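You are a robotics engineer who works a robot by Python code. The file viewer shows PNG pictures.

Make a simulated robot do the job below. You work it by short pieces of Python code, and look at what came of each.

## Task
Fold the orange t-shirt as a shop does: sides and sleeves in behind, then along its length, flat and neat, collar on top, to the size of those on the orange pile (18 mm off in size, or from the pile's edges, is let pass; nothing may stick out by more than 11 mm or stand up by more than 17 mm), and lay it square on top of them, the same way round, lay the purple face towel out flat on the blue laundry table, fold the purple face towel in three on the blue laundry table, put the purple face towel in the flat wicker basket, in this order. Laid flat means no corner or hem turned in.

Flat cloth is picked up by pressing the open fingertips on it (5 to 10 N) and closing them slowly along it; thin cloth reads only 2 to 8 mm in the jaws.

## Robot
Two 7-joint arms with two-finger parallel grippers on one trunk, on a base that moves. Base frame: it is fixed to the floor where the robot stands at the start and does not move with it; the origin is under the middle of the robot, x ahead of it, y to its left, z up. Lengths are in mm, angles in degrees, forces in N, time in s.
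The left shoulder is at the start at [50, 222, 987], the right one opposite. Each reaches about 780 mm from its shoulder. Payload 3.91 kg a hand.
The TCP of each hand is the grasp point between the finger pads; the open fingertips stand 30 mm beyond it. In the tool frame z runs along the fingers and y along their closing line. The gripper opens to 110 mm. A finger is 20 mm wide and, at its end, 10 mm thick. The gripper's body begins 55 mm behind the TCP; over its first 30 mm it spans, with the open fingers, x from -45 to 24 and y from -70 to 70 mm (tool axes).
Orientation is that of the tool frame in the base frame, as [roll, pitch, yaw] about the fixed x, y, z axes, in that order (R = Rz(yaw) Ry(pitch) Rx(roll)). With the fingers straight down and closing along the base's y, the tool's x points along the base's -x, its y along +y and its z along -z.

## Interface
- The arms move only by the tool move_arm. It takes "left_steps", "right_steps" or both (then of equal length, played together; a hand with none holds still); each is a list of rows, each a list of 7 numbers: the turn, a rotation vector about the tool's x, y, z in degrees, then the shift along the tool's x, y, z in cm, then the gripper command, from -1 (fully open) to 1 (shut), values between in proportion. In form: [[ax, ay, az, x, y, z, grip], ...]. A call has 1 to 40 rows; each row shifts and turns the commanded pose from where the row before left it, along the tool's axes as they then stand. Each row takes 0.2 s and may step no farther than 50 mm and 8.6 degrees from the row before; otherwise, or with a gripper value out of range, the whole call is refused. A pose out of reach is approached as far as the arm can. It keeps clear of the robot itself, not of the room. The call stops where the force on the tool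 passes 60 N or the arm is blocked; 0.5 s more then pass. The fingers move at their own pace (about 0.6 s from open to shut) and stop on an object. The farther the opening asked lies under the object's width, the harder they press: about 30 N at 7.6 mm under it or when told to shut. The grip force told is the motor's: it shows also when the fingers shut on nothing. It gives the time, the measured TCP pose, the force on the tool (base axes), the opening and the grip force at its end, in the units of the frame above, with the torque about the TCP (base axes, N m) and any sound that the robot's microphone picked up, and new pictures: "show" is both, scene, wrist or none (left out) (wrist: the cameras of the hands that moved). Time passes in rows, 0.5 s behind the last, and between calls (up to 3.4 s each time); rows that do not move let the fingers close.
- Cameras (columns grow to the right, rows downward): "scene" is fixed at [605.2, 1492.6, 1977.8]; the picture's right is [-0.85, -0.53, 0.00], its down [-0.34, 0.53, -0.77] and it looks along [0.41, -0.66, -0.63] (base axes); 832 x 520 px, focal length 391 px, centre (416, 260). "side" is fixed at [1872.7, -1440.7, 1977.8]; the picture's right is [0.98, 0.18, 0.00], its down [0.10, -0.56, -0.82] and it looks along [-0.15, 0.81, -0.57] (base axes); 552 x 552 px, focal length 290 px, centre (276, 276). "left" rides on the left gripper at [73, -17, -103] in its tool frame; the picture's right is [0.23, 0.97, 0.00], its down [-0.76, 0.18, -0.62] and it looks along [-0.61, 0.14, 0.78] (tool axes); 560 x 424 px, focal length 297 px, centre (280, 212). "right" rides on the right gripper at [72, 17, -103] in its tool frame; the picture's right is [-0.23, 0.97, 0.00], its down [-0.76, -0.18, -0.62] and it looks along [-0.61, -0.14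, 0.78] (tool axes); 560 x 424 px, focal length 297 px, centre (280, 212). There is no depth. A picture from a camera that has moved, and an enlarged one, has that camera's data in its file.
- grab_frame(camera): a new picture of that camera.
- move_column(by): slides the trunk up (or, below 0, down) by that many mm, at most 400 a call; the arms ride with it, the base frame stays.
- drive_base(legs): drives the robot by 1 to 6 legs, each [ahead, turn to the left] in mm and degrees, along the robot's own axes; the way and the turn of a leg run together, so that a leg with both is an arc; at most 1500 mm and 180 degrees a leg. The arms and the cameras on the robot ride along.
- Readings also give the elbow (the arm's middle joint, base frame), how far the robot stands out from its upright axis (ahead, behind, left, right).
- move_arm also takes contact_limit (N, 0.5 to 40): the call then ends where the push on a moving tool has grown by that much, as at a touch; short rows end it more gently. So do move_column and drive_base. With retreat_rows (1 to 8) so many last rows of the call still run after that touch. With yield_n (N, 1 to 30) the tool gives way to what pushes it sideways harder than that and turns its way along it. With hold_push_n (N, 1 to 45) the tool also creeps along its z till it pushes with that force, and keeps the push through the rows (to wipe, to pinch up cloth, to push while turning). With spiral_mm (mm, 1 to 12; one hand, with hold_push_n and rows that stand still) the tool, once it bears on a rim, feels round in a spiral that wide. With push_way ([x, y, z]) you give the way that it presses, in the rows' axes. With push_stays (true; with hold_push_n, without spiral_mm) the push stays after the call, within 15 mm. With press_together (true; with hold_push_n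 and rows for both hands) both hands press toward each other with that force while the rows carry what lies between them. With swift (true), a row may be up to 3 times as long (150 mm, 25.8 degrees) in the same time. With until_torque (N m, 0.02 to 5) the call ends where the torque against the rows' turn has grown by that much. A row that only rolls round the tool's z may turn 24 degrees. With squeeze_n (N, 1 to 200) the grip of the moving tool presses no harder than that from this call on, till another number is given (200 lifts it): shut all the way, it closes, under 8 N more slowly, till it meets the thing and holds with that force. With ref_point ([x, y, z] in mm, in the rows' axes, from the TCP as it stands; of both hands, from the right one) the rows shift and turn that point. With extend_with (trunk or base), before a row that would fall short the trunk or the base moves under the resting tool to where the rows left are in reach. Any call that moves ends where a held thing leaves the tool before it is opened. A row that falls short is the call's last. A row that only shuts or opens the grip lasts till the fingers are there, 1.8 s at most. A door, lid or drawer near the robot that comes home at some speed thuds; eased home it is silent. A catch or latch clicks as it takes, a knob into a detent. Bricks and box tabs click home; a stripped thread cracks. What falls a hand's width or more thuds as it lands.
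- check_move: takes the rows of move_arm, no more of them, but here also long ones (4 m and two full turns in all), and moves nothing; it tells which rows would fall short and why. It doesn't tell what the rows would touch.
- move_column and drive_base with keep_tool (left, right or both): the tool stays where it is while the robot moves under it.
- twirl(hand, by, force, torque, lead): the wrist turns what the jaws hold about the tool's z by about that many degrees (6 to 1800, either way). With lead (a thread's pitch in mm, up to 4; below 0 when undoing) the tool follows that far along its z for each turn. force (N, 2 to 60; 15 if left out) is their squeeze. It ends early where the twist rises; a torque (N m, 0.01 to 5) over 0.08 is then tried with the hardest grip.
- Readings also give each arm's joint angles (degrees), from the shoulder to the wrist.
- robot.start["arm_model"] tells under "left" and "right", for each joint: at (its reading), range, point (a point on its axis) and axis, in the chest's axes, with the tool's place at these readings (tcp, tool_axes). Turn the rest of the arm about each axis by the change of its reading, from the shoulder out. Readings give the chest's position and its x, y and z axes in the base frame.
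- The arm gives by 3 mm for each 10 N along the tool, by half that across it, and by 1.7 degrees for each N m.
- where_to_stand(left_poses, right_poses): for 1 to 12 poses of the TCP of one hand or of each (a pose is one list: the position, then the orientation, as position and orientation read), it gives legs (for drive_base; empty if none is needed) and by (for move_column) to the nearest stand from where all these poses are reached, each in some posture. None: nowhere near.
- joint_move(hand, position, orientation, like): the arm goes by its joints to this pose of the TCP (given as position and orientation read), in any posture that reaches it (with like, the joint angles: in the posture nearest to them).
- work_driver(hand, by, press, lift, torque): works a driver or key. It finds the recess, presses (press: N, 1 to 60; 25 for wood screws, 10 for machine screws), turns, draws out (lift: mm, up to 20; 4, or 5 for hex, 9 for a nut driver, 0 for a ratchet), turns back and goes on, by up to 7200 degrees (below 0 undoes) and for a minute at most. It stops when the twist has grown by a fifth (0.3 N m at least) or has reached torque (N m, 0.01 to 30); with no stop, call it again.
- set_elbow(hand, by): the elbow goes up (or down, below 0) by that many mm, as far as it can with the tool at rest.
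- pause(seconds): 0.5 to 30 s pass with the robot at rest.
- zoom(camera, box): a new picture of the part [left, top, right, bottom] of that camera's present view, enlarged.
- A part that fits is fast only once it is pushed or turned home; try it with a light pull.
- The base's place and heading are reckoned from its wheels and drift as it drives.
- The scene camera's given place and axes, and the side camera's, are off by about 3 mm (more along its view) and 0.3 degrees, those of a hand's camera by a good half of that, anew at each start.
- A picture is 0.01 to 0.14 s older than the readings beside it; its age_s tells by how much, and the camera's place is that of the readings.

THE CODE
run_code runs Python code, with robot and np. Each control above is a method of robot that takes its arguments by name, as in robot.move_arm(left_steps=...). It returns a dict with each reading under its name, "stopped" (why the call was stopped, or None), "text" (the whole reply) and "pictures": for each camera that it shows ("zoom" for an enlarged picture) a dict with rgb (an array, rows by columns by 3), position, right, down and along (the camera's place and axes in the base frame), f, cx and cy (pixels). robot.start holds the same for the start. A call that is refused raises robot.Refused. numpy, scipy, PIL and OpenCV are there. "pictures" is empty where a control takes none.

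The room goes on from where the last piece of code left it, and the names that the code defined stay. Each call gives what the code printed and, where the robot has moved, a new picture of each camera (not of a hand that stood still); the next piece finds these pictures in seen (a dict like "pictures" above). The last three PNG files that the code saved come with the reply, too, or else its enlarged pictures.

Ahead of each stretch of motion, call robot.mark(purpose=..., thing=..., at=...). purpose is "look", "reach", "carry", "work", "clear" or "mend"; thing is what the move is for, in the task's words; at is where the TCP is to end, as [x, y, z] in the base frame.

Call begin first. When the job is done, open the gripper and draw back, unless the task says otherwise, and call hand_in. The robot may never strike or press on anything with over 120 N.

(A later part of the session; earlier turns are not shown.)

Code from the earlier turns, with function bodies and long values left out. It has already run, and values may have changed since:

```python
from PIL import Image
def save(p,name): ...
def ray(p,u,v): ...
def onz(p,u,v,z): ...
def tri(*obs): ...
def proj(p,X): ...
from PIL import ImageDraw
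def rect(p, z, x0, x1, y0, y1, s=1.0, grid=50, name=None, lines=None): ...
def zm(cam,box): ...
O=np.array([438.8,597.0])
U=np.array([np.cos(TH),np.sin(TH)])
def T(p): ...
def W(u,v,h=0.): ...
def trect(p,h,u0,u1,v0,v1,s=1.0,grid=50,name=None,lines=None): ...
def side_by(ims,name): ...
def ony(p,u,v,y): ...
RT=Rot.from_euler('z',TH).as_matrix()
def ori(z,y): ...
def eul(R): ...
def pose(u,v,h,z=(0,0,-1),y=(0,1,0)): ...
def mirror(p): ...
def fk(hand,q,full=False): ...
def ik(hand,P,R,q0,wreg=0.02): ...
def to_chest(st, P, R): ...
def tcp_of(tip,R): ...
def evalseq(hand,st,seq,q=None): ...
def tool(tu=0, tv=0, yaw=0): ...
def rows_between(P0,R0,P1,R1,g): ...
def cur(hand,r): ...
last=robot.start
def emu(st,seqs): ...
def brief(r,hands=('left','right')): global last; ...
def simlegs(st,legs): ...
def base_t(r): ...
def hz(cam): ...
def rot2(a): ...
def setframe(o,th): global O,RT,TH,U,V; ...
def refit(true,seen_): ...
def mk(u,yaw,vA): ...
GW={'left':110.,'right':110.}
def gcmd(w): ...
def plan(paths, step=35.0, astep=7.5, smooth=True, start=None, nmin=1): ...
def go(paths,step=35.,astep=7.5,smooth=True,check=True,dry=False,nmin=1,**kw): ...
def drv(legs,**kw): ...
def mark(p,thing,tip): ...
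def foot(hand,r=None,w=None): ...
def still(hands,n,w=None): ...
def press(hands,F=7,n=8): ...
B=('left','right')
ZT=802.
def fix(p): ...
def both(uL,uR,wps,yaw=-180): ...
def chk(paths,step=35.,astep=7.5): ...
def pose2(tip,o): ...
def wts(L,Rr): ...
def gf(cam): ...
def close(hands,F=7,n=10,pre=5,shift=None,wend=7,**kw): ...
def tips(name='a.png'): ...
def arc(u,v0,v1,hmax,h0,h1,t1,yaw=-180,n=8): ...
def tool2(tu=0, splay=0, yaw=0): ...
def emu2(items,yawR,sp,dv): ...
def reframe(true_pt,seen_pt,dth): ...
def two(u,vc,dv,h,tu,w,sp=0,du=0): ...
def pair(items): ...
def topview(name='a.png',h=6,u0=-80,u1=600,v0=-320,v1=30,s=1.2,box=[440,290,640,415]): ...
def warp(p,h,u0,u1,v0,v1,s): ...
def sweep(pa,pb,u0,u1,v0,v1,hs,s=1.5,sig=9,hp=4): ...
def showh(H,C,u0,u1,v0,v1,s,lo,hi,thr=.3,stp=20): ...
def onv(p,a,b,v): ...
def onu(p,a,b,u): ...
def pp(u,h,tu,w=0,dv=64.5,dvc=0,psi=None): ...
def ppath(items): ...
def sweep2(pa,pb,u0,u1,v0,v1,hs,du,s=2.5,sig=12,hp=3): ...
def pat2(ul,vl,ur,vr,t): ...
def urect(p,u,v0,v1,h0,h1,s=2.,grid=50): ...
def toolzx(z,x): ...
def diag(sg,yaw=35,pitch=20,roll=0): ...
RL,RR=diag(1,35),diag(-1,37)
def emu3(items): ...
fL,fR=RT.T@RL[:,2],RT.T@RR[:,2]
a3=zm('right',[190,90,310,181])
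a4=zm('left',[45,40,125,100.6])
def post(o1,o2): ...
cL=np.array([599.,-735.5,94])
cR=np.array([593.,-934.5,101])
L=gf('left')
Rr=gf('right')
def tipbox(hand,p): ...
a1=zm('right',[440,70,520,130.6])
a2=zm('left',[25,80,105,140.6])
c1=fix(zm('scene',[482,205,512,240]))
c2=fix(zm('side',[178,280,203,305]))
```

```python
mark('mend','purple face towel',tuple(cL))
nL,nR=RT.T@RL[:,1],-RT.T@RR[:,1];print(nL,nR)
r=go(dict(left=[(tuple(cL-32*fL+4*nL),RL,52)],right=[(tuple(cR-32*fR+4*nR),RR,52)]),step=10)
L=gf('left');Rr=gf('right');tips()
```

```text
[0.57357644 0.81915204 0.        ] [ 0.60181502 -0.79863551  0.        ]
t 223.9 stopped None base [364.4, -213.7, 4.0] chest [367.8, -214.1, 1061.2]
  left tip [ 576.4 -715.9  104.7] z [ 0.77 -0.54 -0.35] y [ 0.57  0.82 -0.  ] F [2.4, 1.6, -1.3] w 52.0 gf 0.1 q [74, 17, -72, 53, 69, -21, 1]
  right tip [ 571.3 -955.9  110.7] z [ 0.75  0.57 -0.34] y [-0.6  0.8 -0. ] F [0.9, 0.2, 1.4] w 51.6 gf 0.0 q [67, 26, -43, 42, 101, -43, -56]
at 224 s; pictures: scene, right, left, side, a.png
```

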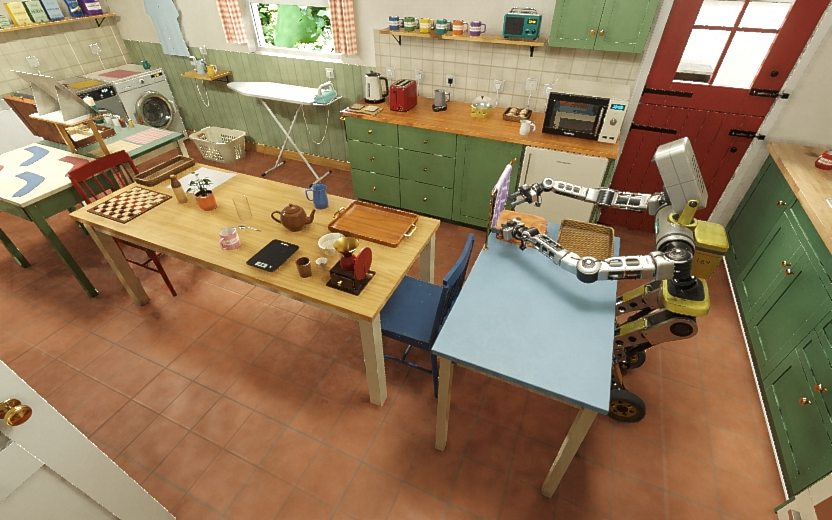

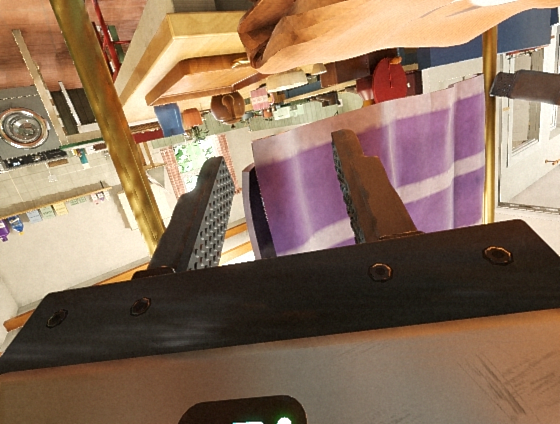

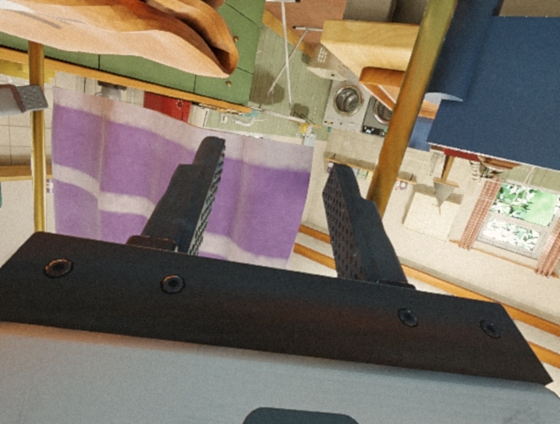

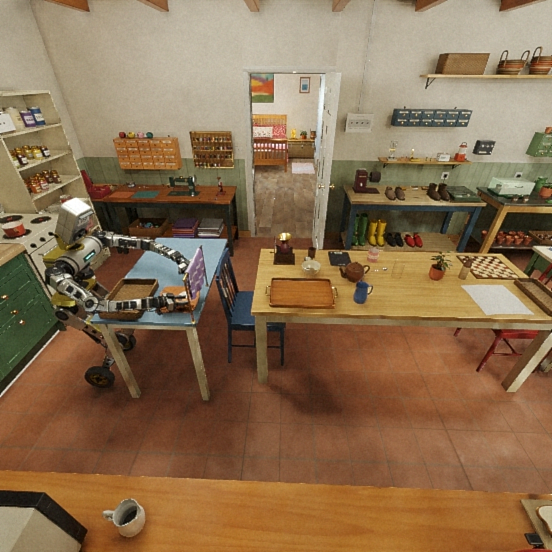

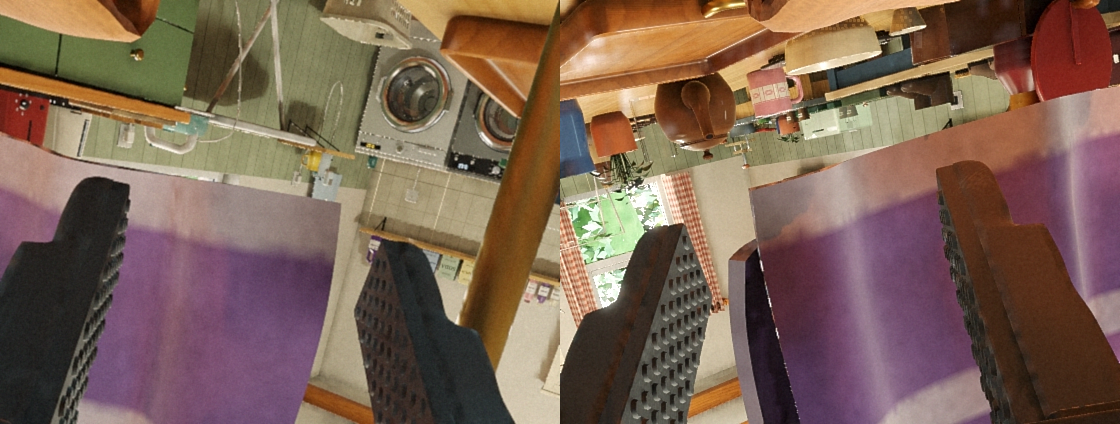

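```python
for hand,obs in[('left',[(L,315.5,147),(Rr,484,73)]),('right',[(Rr,251.5,141),(L,54,87)])]:
    x=tri(*obs);P,R=cur(hand,last);q=R.T@(x[0]-(P+30*R[:,2]))
    o,d=ray(*obs[0]);x2=o+d*((x[0]-o)@d);q2=R.T@(x2-(P+30*R[:,2]))
    print(hand,T(x[0]),x[1],'tool',q.round(1),q2.round(1))
for hand,pp_,px in[('left',L,(303,225)),('right',Rr,(266,225))]:
    P,R=cur(hand,last);o,d=ray(pp_,*px);uu=594 if hand=='left' else 588
    x=o+d*(uu-(o[:2]-O)@U)/(d[:2]@U);print(hand,'edge higher',T(x),(R.T@(x-(P+30*R[:,2]))).round(1))
```

```text
left [ 592.9 -706.    93. ] [0.8, 0.8] tool [ 8.2 17.5 11.5] [ 7.5 17.5 11.2]
right [ 587.4 -960.2   99.1] [2.0, 2.0] tool [  7.5 -13.1  13.6] [  9.4 -13.3  14.4]
left edge higher [ 594.  -702.3  137.7] [-33.3  21.2  -5.2]
right edge higher [ 588.  -963.7  144.8] [-35.  -16.4  -3.4]
at 224 s; pictures: none, as the robot has not moved
```

```python
mark('reach','purple face towel',tuple(cL))
xL,xR=RT.T@RL[:,0],RT.T@RR[:,0]
gL=cL+1*fL+4*nL+3*xL;gR=cR+3*fR+2*nR+3*xR
r=go(dict(left=[(tuple(gL-20*fL),RL,52),(tuple(gL),RL,52)],right=[(tuple(gR-20*fR),RR,52),(tuple(gR),RR,52)]),step=9)
tips()
```

```text
t 225.7 stopped None base [364.4, -213.8, 4.0] chest [367.7, -214.2, 1061.2]
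  left tip [ 601.3 -732.    91.5] z [ 0.77 -0.54 -0.34] y [0.57 0.82 0.  ] F [1.7, 2.7, 0.1] w 52.0 gf 0.1 q [74, 7, -67, 35, 86, -20, -25]
  right tip [ 595.5 -934.8   97.3] z [ 0.75  0.57 -0.34] y [-0.61  0.8   0.  ] F [-0.9, -2.8, 0.7] w 51.6 gf 0.0 q [74, 15, -40, 20, 104, -44, -69]
at 226 s; pictures: scene, right, left, side, a.png
```

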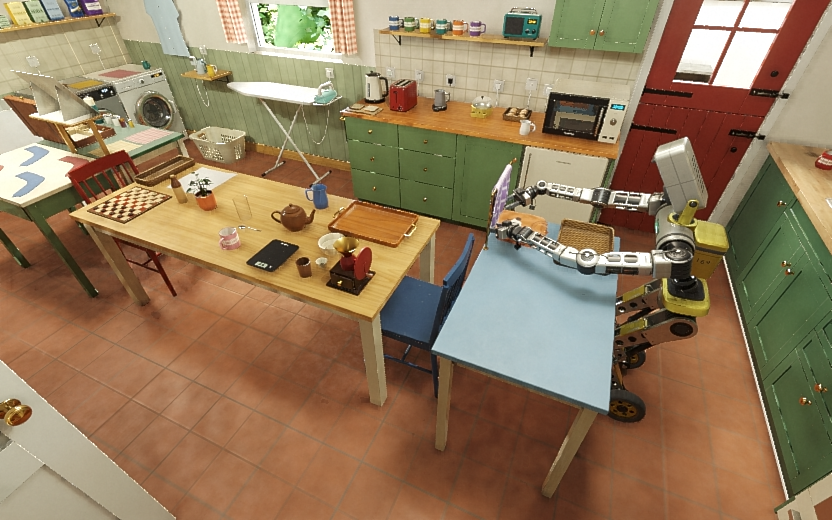

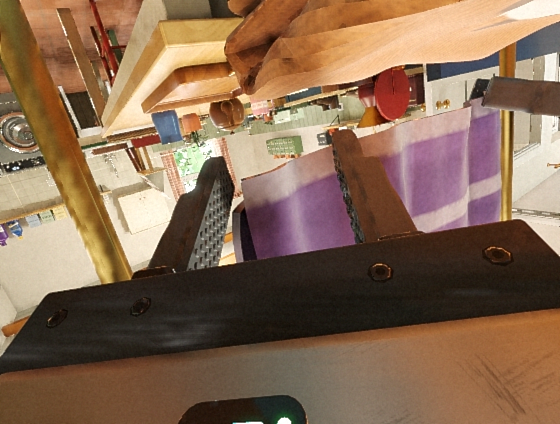

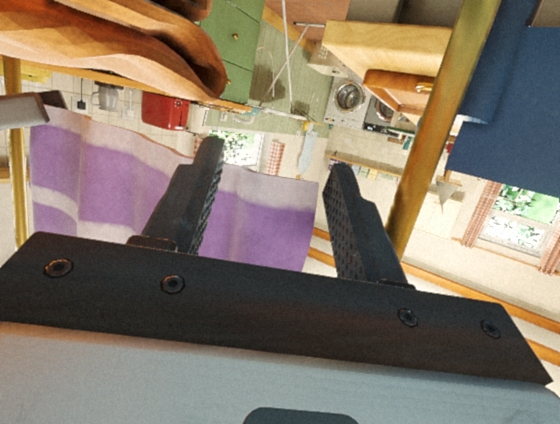

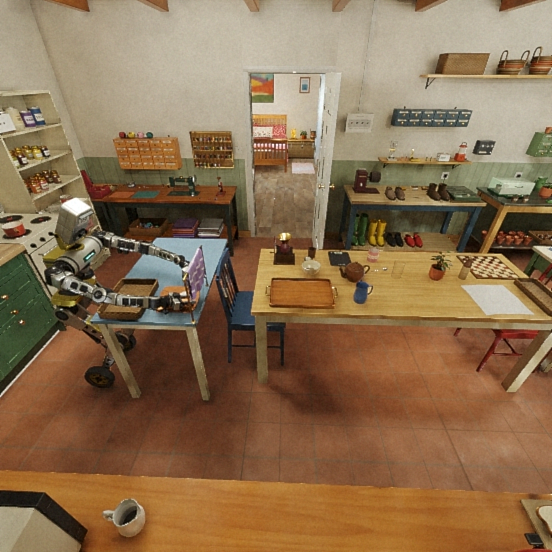

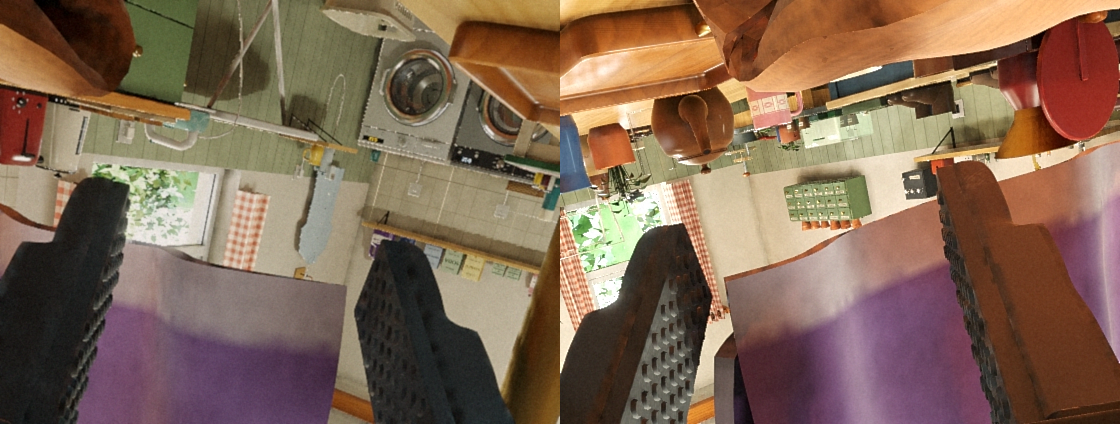

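```python
bk=np.array([-4.,0,1])
r=go(dict(left=[(tuple(gL+bk),RL,14)],right=[(tuple(gR+bk),RR,14)]),nmin=7)
r=robot.move_arm(**still(B,2,0));GW.update(left=0.,right=0.);brief(r)
tips()
c1=fix(zm('scene',[482,205,512,240]));c2=fix(zm('side',[178,280,203,305]))
side_by([Image.fromarray(c1['rgb']),Image.fromarray(c2['rgb'])],'b.png')
```

```text
t 228.1 stopped None base [364.4, -213.7, 4.0] chest [367.7, -214.1, 1061.2]
  left tip [ 597.9 -732.5   91.7] z [ 0.77 -0.54 -0.34] y [ 0.57  0.82 -0.  ] F [3.1, 1.5, -0.4] w 14.0 gf 2.3 q [74, 8, -68, 37, 84, -19, -20]
  right tip [ 592.7 -935.4   98.9] z [ 0.75  0.56 -0.35] y [-0.6   0.8  -0.01] F [0.6, -1.4, 1.2] w 12.6 gf 0.1 q [72, 18, -41, 27, 102, -43, -65]
t 233.6 stopped None base [364.4, -213.7, 4.0] chest [367.7, -214.1, 1061.2]
  left tip [ 597.4 -731.5   91.6] z [ 0.77 -0.54 -0.34] y [ 0.57  0.82 -0.  ] F [3.3, 1.0, -0.4] w 8.0 gf 12.7 q [74, 8, -68, 38, 84, -20, -20]
  right tip [ 592.6 -935.3   98.7] z [ 0.75  0.56 -0.35] y [-0.6   0.8  -0.01] F [0.5, -1.2, 1.5] w 4.2 gf 3.0 q [72, 18, -41, 27, 102, -43, -65]
at 234 s; pictures: scene, right, left, side, a.png, b.png
```

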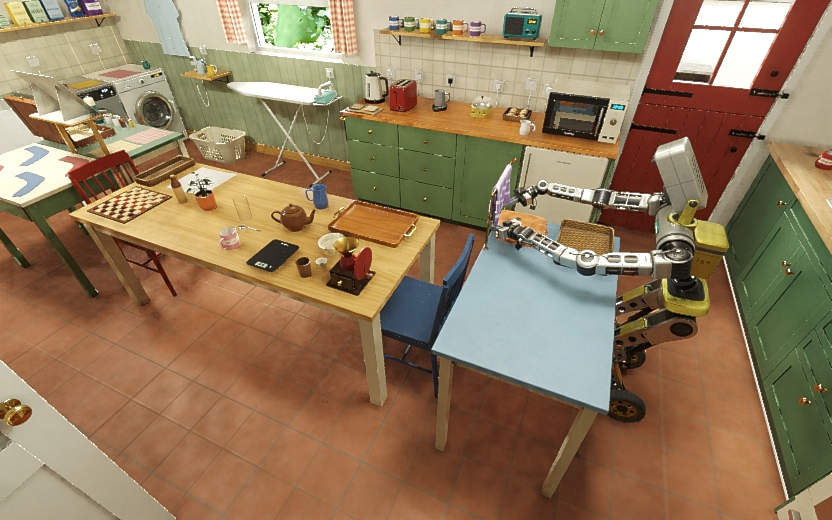

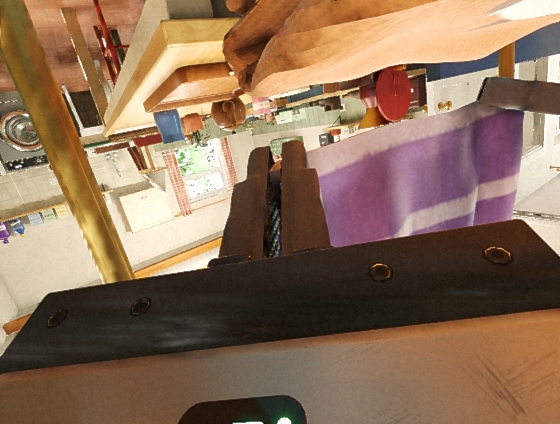

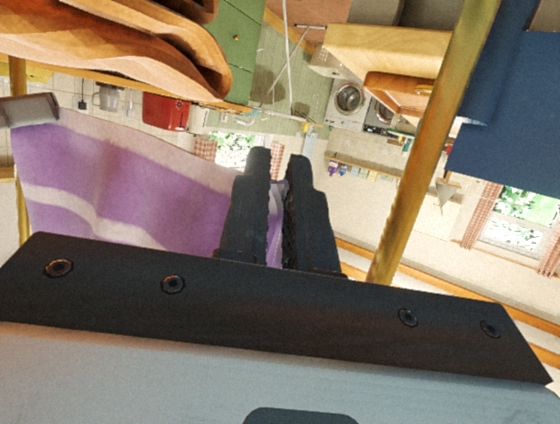

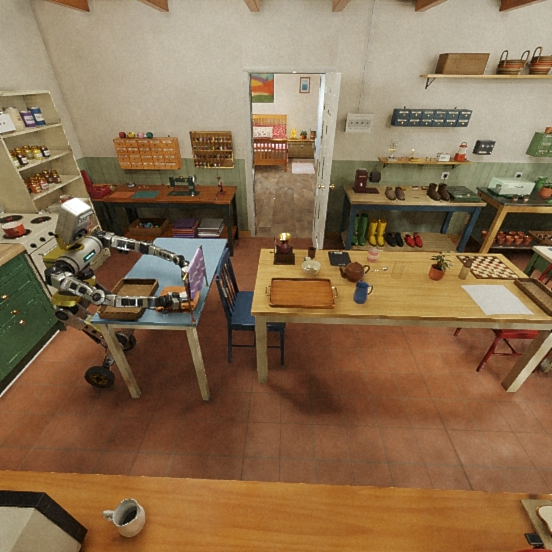

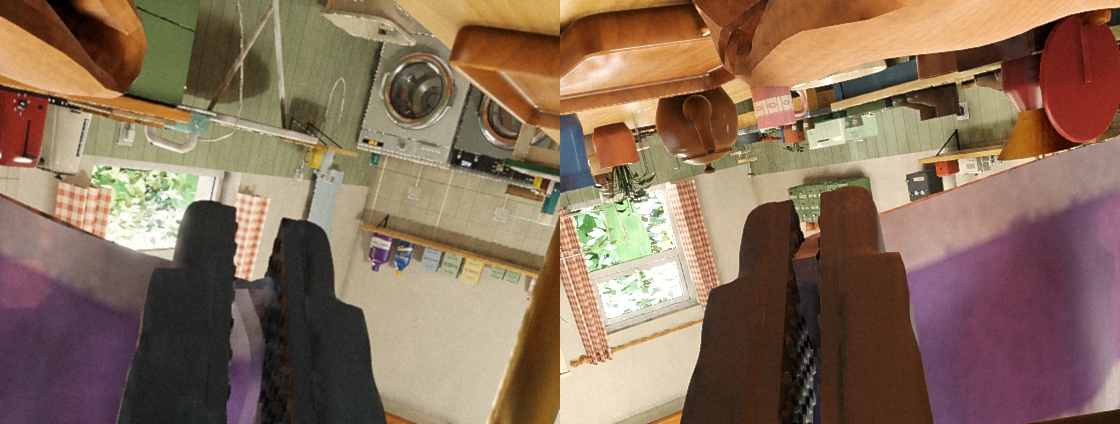

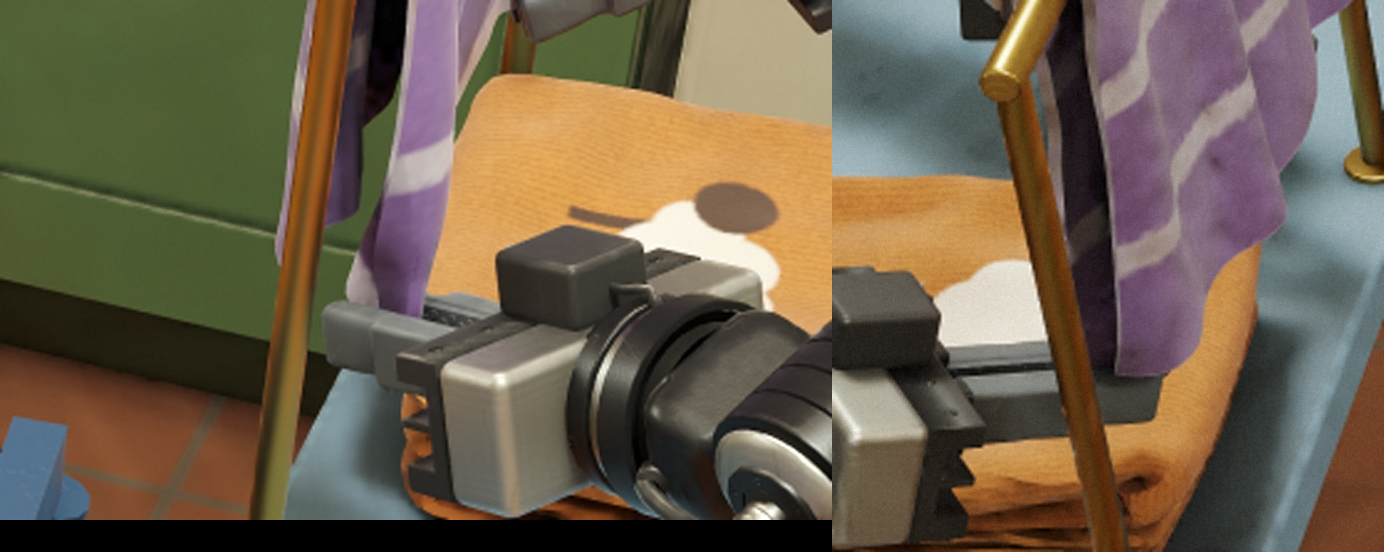

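```python
mark('carry','purple face towel',(50,-420,15))
r=go(dict(left=[((560,-730,104),RL,0),((500,-728,160),diag(1,35,20,8),0)],right=[((556,-937,108),RR,0),((500,-940,160),diag(-1,37,20,8),0)]),step=14)
c1=fix(zm('scene',[470,150,580,250]));c2=fix(zm('side',[150,240,220,310]))
side_by([Image.fromarray(c1['rgb']),Image.fromarray(c2['rgb'])],'b.png')
```

```text
t 236.0 stopped None base [364.4, -213.7, 4.0] chest [367.8, -214.0, 1060.4]
  left tip [ 500.9 -729.5  160.7] z [ 0.71 -0.54 -0.45] y [ 0.57  0.82 -0.08] F [2.2, -1.0, -1.3] w 8.4 gf 13.1 q [78, 26, -70, 79, 56, -41, 27]
  right tip [ 498.8 -939.1  160. ] z [ 0.69  0.57 -0.44] y [-0.6   0.8   0.08] F [0.5, 1.4, 1.1] w 4.4 gf 3.5 q [68, 42, -52, 73, 90, -47, -20]
at 236 s; pictures: scene, right, left, side, b.png
```

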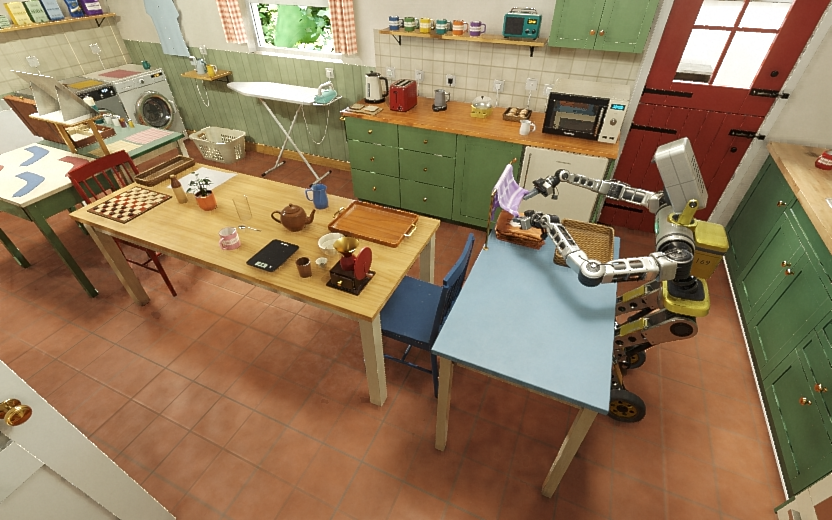

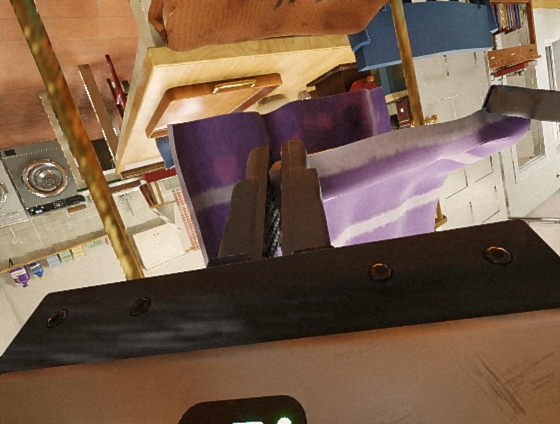

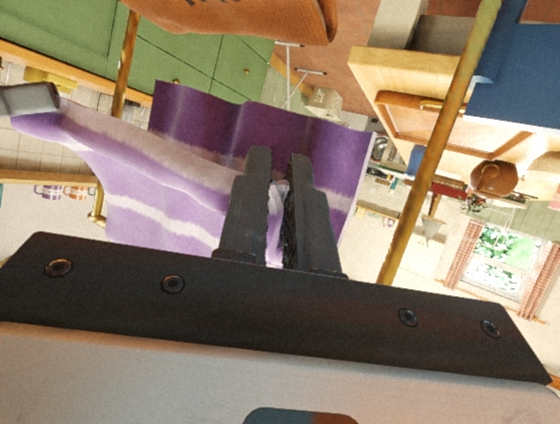

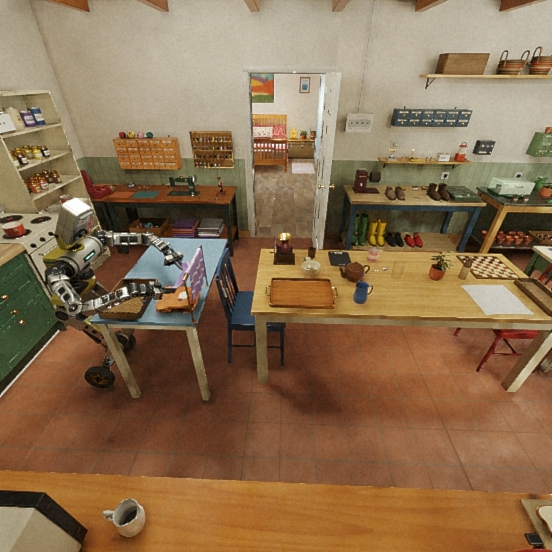

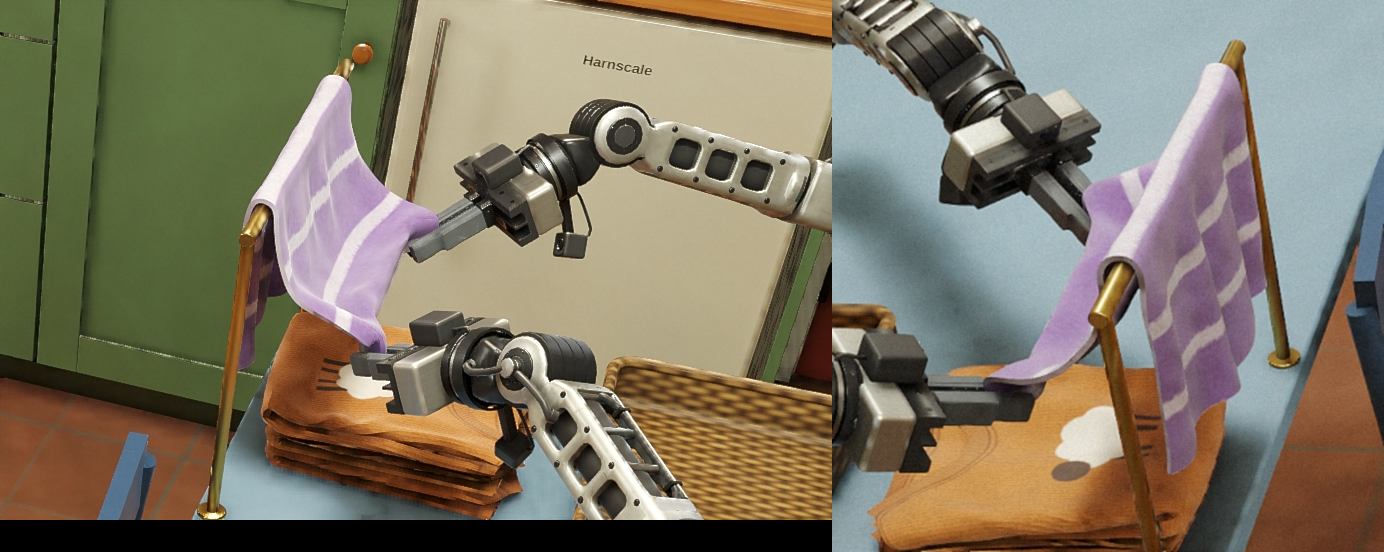

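```python
def tw(u,vc,h,roll,dv=106,w=0,yl=35,yr=37): return (((u,vc+dv,h),diag(1,yl,20,roll),w),((u,vc-dv,h),diag(-1,yr,20,roll),w))
def tpath(items):
    a=[tw(*i) for i in items];return dict(left=[x[0] for x in a],right=[x[1] for x in a])
r=go(tpath([(450,-834,205,25)]),step=20)
r=robot.move_column(by=172);brief(r)
r=go(tpath([(400,-834,490,38,107),(335,-834,645,38,108)]),step=17)
c1=fix(zm('scene',[470,80,680,270]));c2=fix(zm('side',[110,190,230,320]))
side_by([Image.fromarray(c1['rgb']),Image.fromarray(c2['rgb'])],'b.png')
```

```text
t 237.5 stopped None base [364.4, -213.7, 4.0] chest [367.8, -214.0, 1058.2]
  left tip [ 449.1 -727.6  204.3] z [ 0.55 -0.54 -0.63] y [ 0.52  0.82 -0.24] F [2.0, -3.0, -0.6] w 8.4 gf 13.3 q [87, 27, -68, 82, 74, -60, 30]
  right tip [ 450.4 -939.3  205.2] z [ 0.54  0.57 -0.62] y [-0.54  0.8   0.26] F [1.4, 2.1, 0.6] w 4.4 gf 3.6 q [80, 44, -55, 75, 94, -67, -3]
t 240.1 stopped None base [364.4, -213.7, 4.0] chest [368.1, -214.0, 1232.1]
  left tip [ 449.3 -728.1  375.9] z [ 0.55 -0.54 -0.63] y [ 0.52  0.82 -0.24] F [1.5, -1.6, -0.2] w 8.4 gf 13.5 q [86, 27, -68, 82, 74, -60, 30]
  right tip [ 450.9 -939.7  376.2] z [ 0.54  0.57 -0.62] y [-0.54  0.8   0.26] F [2.4, 2.4, -0.7] w 4.4 gf 3.9 q [80, 44, -55, 75, 94, -66, -4]
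t 244.4 stopped None base [364.4, -213.7, 4.0] chest [367.7, -214.0, 1232.1]
  left tip [ 334.  -727.5  646.3] z [ 0.39 -0.54 -0.75] y [ 0.45  0.82 -0.35] F [3.1, -1.2, -1.2] w 8.4 gf 13.7 q [121, 12, -56, 54, 95, -98, 33]
  right tip [ 333.9 -939.5  645. ] z [ 0.38  0.56 -0.74] y [-0.48  0.8   0.37] F [0.9, 0.9, 0.1] w 4.4 gf 3.9 q [120, 30, -53, 48, 100, -108, 10]
at 245 s; pictures: scene, right, left, side, b.png
```

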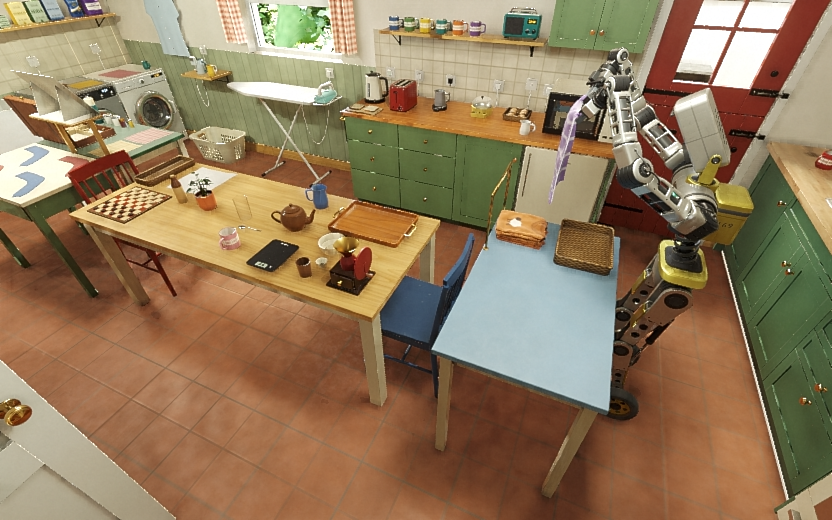

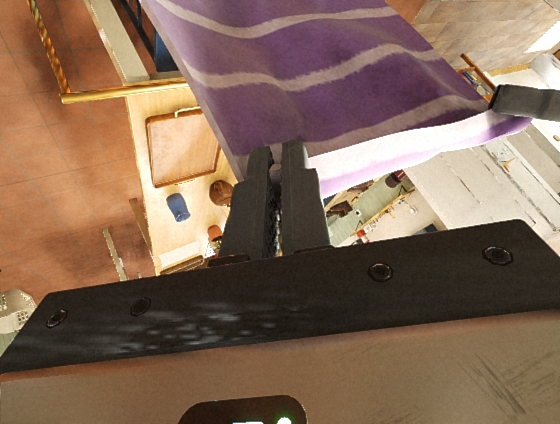

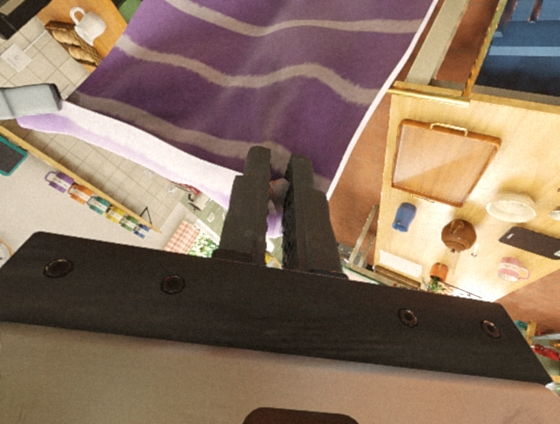

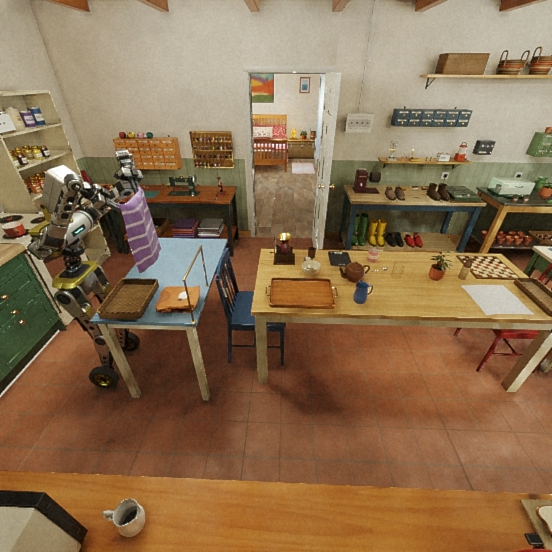

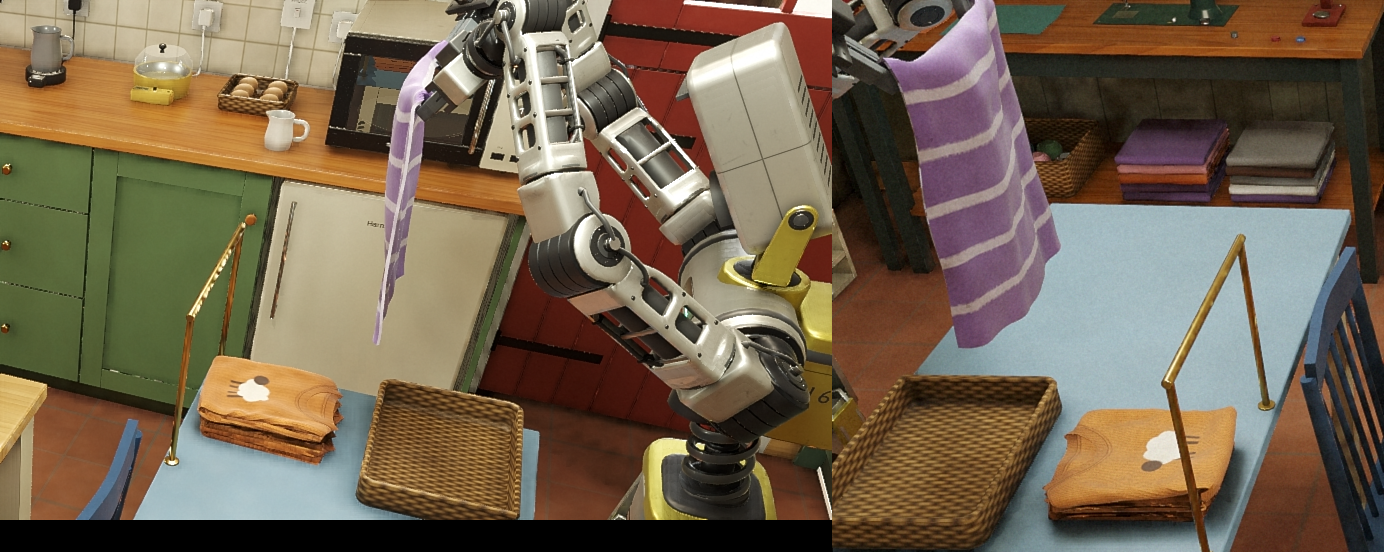

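```python
x=tri((c1,377,345),(c2,228,250));print('bottom L',T(x[0]),x[1]);x=tri((c1,402,277),(c2,126,347));print('bottom R',T(x[0]),x[1])
legs=[[-90,0],[0,84],[235,0],[112,-82]]
simlegs((-178,-727.6,-1.9),legs)
drv(legs);brief(last)
c1=fix(zm('scene',[440,130,720,410]));save(c1,'b.png')
```

```text
bottom L [ 325.8 -689.8  293.2] [16.3, 16.3]
bottom R [ 305.2 -948.8  293.4] [2.2, 2.2]
-268 -725 -1.9
-268 -725 82.1
-236 -492 82.1
-158 -424 0.1
t 258.0 stopped None base [374.1, 82.8, 3.4] chest [373.2, 80.4, 1232.1]
table base [-141.9 -432.7   -2.5] []
t 258.0 stopped None base [374.1, 82.8, 3.4] chest [373.2, 80.4, 1232.1]
  left tip [ 370.8 -440.   645.7] z [ 0.39 -0.54 -0.75] y [ 0.46  0.82 -0.36] F [1.6, -0.8, -0.1] w 8.0 gf 12.4 q [121, 12, -56, 54, 95, -98, 33]
  right tip [ 367.8 -653.3  645.4] z [ 0.39  0.55 -0.74] y [-0.46  0.81  0.36] F [1.1, -0.1, -0.2] w 4.2 gf 2.9 q [120, 30, -53, 48, 100, -108, 11]
at 258 s; pictures: scene, right, left, side, b.png
```

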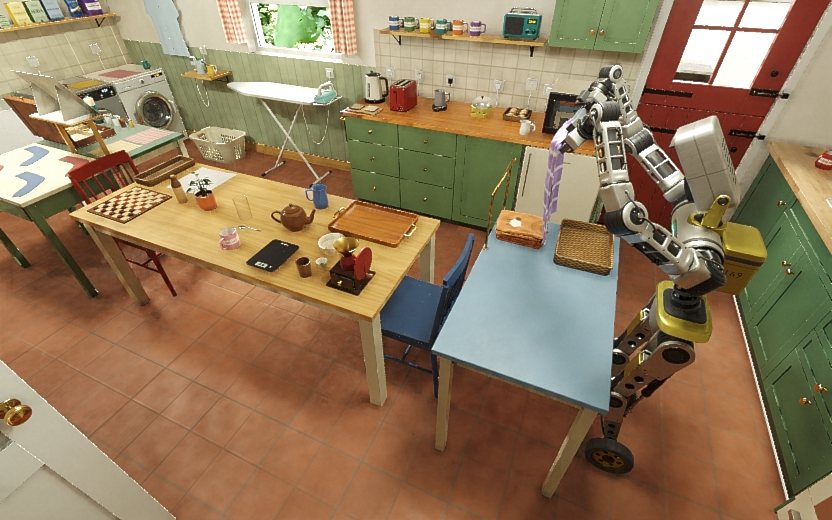

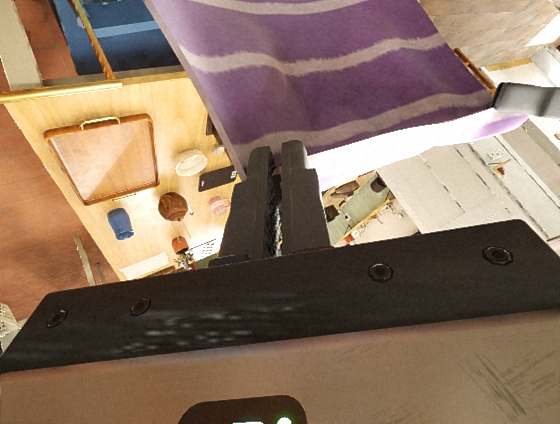

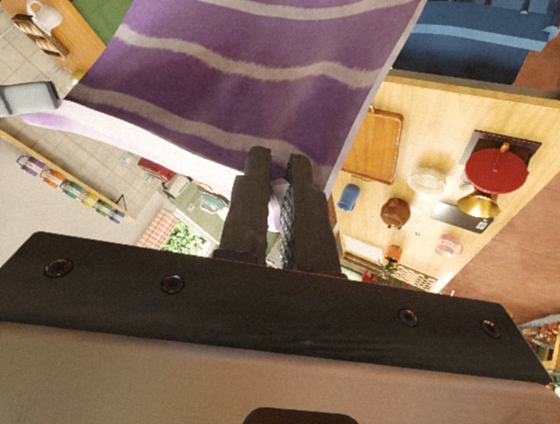

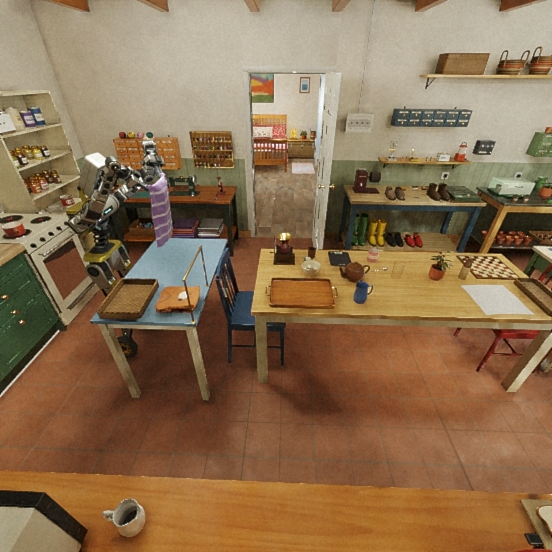

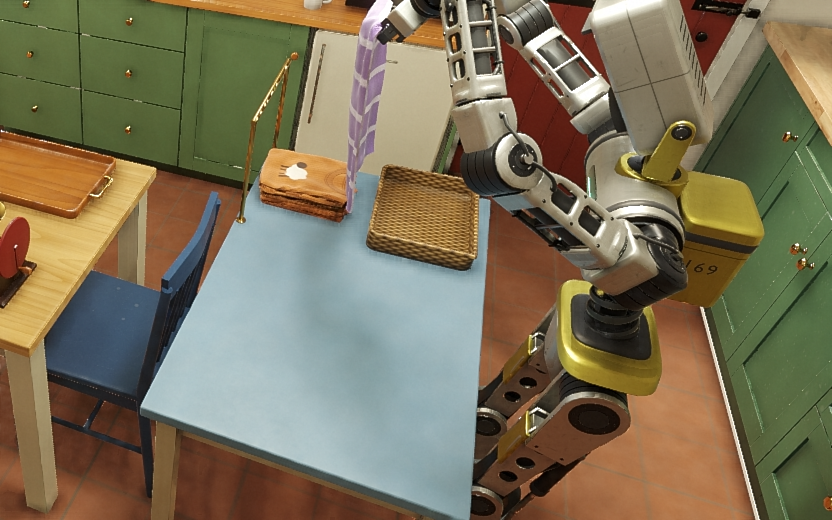

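```python
def draw(p,pts):
    I=Image.fromarray(p['rgb']);d=ImageDraw.Draw(I)
    for X in pts:
        a,b=proj(p,X);d.ellipse([a-3,b-3,a+3,b+3],outline=(255,0,0))
    return I
def tipw(h): P,R=cur(h,last);return P+30*R[:,2]
c1=fix(zm('scene',[545,105,605,165]));c2=fix(zm('side',[135,160,180,205]))
side_by([draw(c1,[tipw(h) for h in B]),draw(c2,[tipw(h) for h in B])],'a.png')
c3=fix(zm('scene',[520,120,620,245]));c4=fix(zm('side',[125,165,205,255]))
side_by([Image.fromarray(c3['rgb']),Image.fromarray(c4['rgb'])],'b.png')
Rr=gf('right');L=gf('left');a=zm('right',[60,0,200,106]);save(a,'c.png')
```

```text
at 260 s; pictures: a.png, b.png, c.png
```

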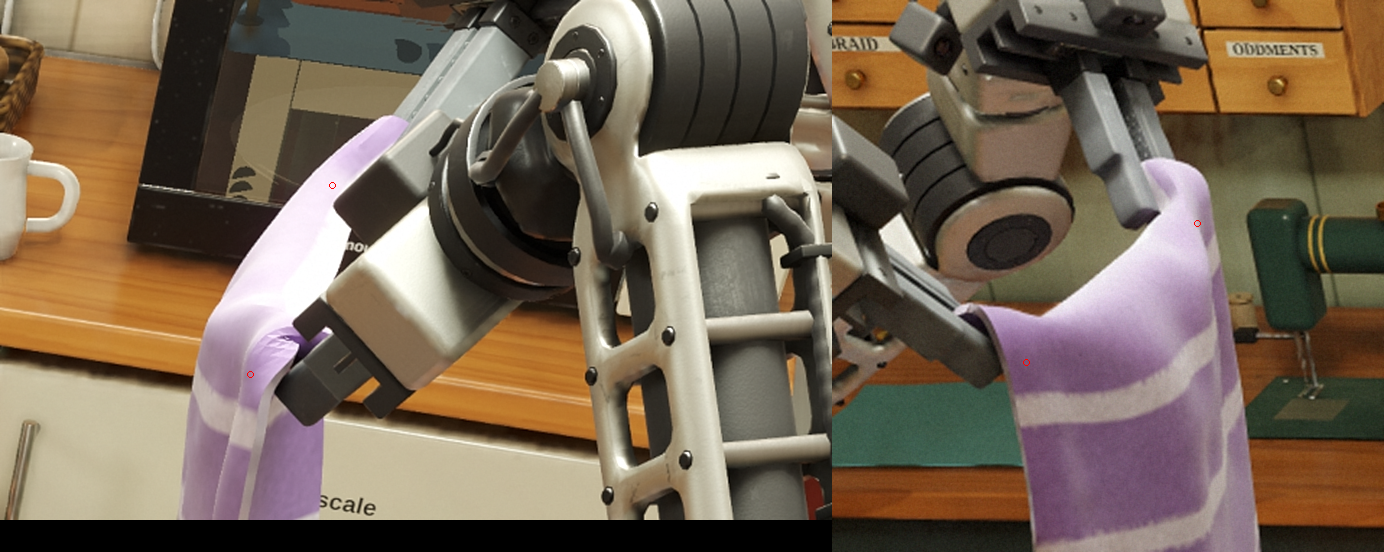

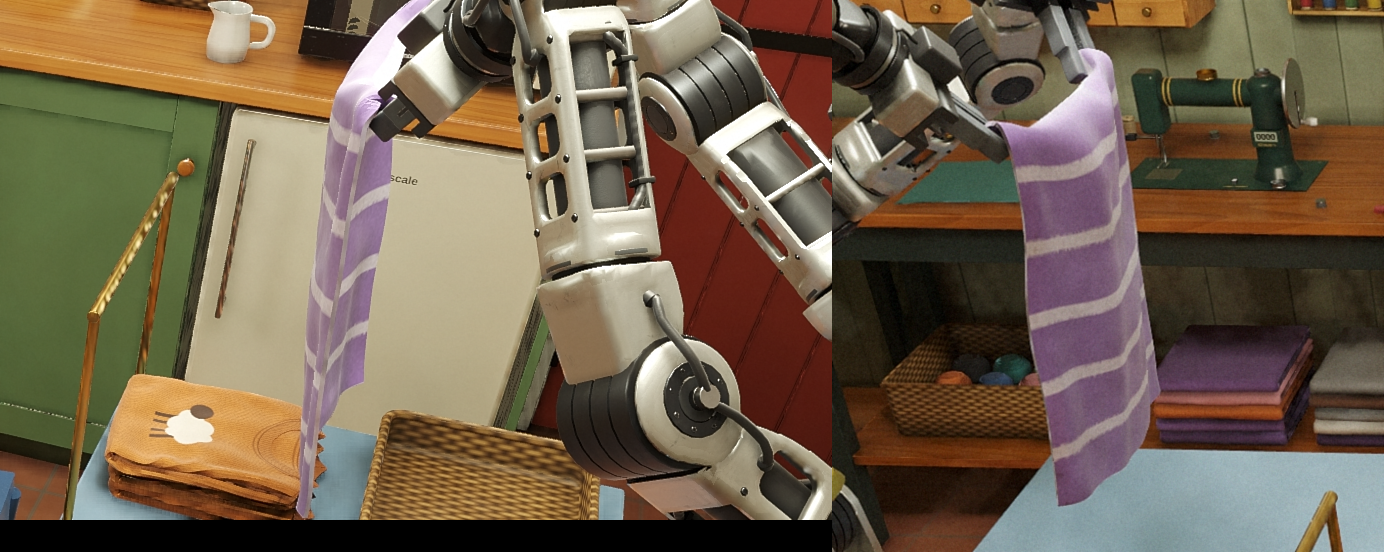

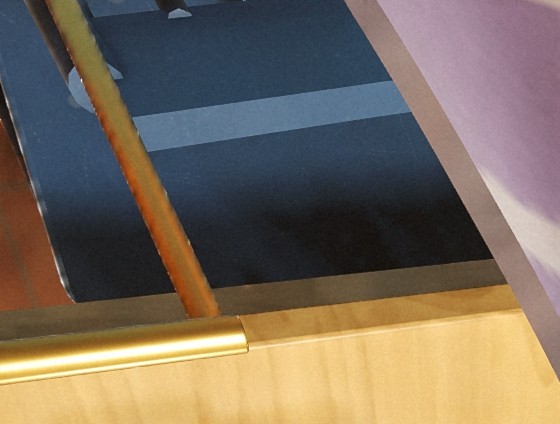

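```python
e1=T(onz(a,246,333,ZT+300.5));e2=T(onz(Rr,0,97,ZT+300.5));print(e1,e2)
dth=np.degrees(np.arctan2(-(e1[0]-e2[0]),e1[1]-e2[1]));print(dth)
reframe((599.5,-661.3),e1[:2],np.clip(dth,-3,3))
print(base_t(last));brief(last)
c3=fix(zm('scene',[520,120,620,245]));c4=fix(zm('side',[125,165,205,255]))
for n,o in[('botL',[(c3,303,518),(c4,326,394)]),('botR',[(c3,362,382),(c4,228,504)])]:
    x=tri(*o);print(n,T(x[0]),x[1])
c1=fix(zm('scene',[545,105,605,165]));c2=fix(zm('side',[135,160,180,205]))
side_by([draw(c1,[tipw(h) for h in B]),draw(c2,[tipw(h) for h in B])],'a.png')
```

```text
[ 613.3 -664.6  300.5] [ 608.5 -811.   300.5]
-1.877877447285342
(np.float64(-162.9), np.float64(-454.2), np.float64(-0.5741327493901403))
t 258.0 stopped None base [374.1, 82.8, 3.4] chest [373.2, 80.4, 1232.1]
  left tip [ 349.7 -444.7  645.7] z [ 0.41 -0.53 -0.75] y [ 0.43  0.83 -0.36] F [1.6, -0.8, -0.1] w 8.0 gf 12.4 q [121, 12, -56, 54, 95, -98, 33]
  right tip [ 353.8 -658.   645.4] z [ 0.37  0.57 -0.74] y [-0.49  0.79  0.36] F [1.1, -0.1, -0.2] w 4.2 gf 2.9 q [120, 30, -53, 48, 100, -108, 11]
botL [ 336.3 -406.1  285.6] [1.9, 1.9]
botR [ 320.6 -663.   285.8] [1.2, 1.2]
at 260 s; pictures: a.png
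```

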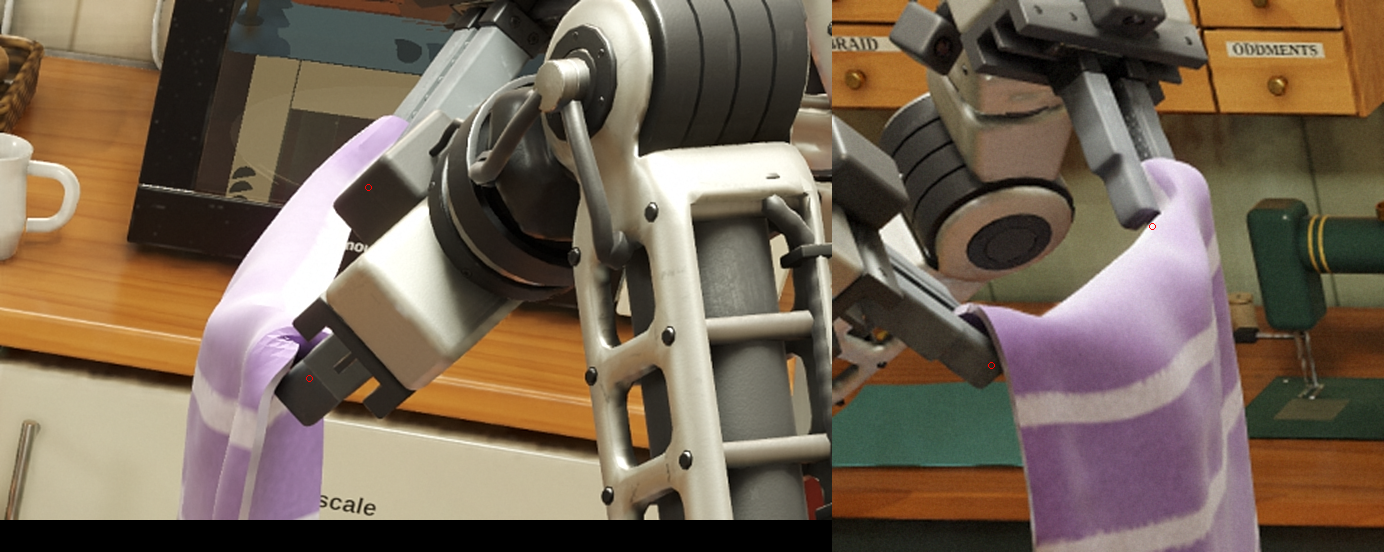

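```python
S=gf('scene');D=gf('side');L=gf('left');Rr=gf('right')
save(S,'s.png');save(D,'d.png');side_by([Image.fromarray(L['rgb']),Image.fromarray(Rr['rgb'])],'h.png')
print(base_t(last))
```

```text
(np.float64(-162.9), np.float64(-454.2), np.float64(-0.5741327493901403))
at 260 s; pictures: s.png, d.png, h.png
```

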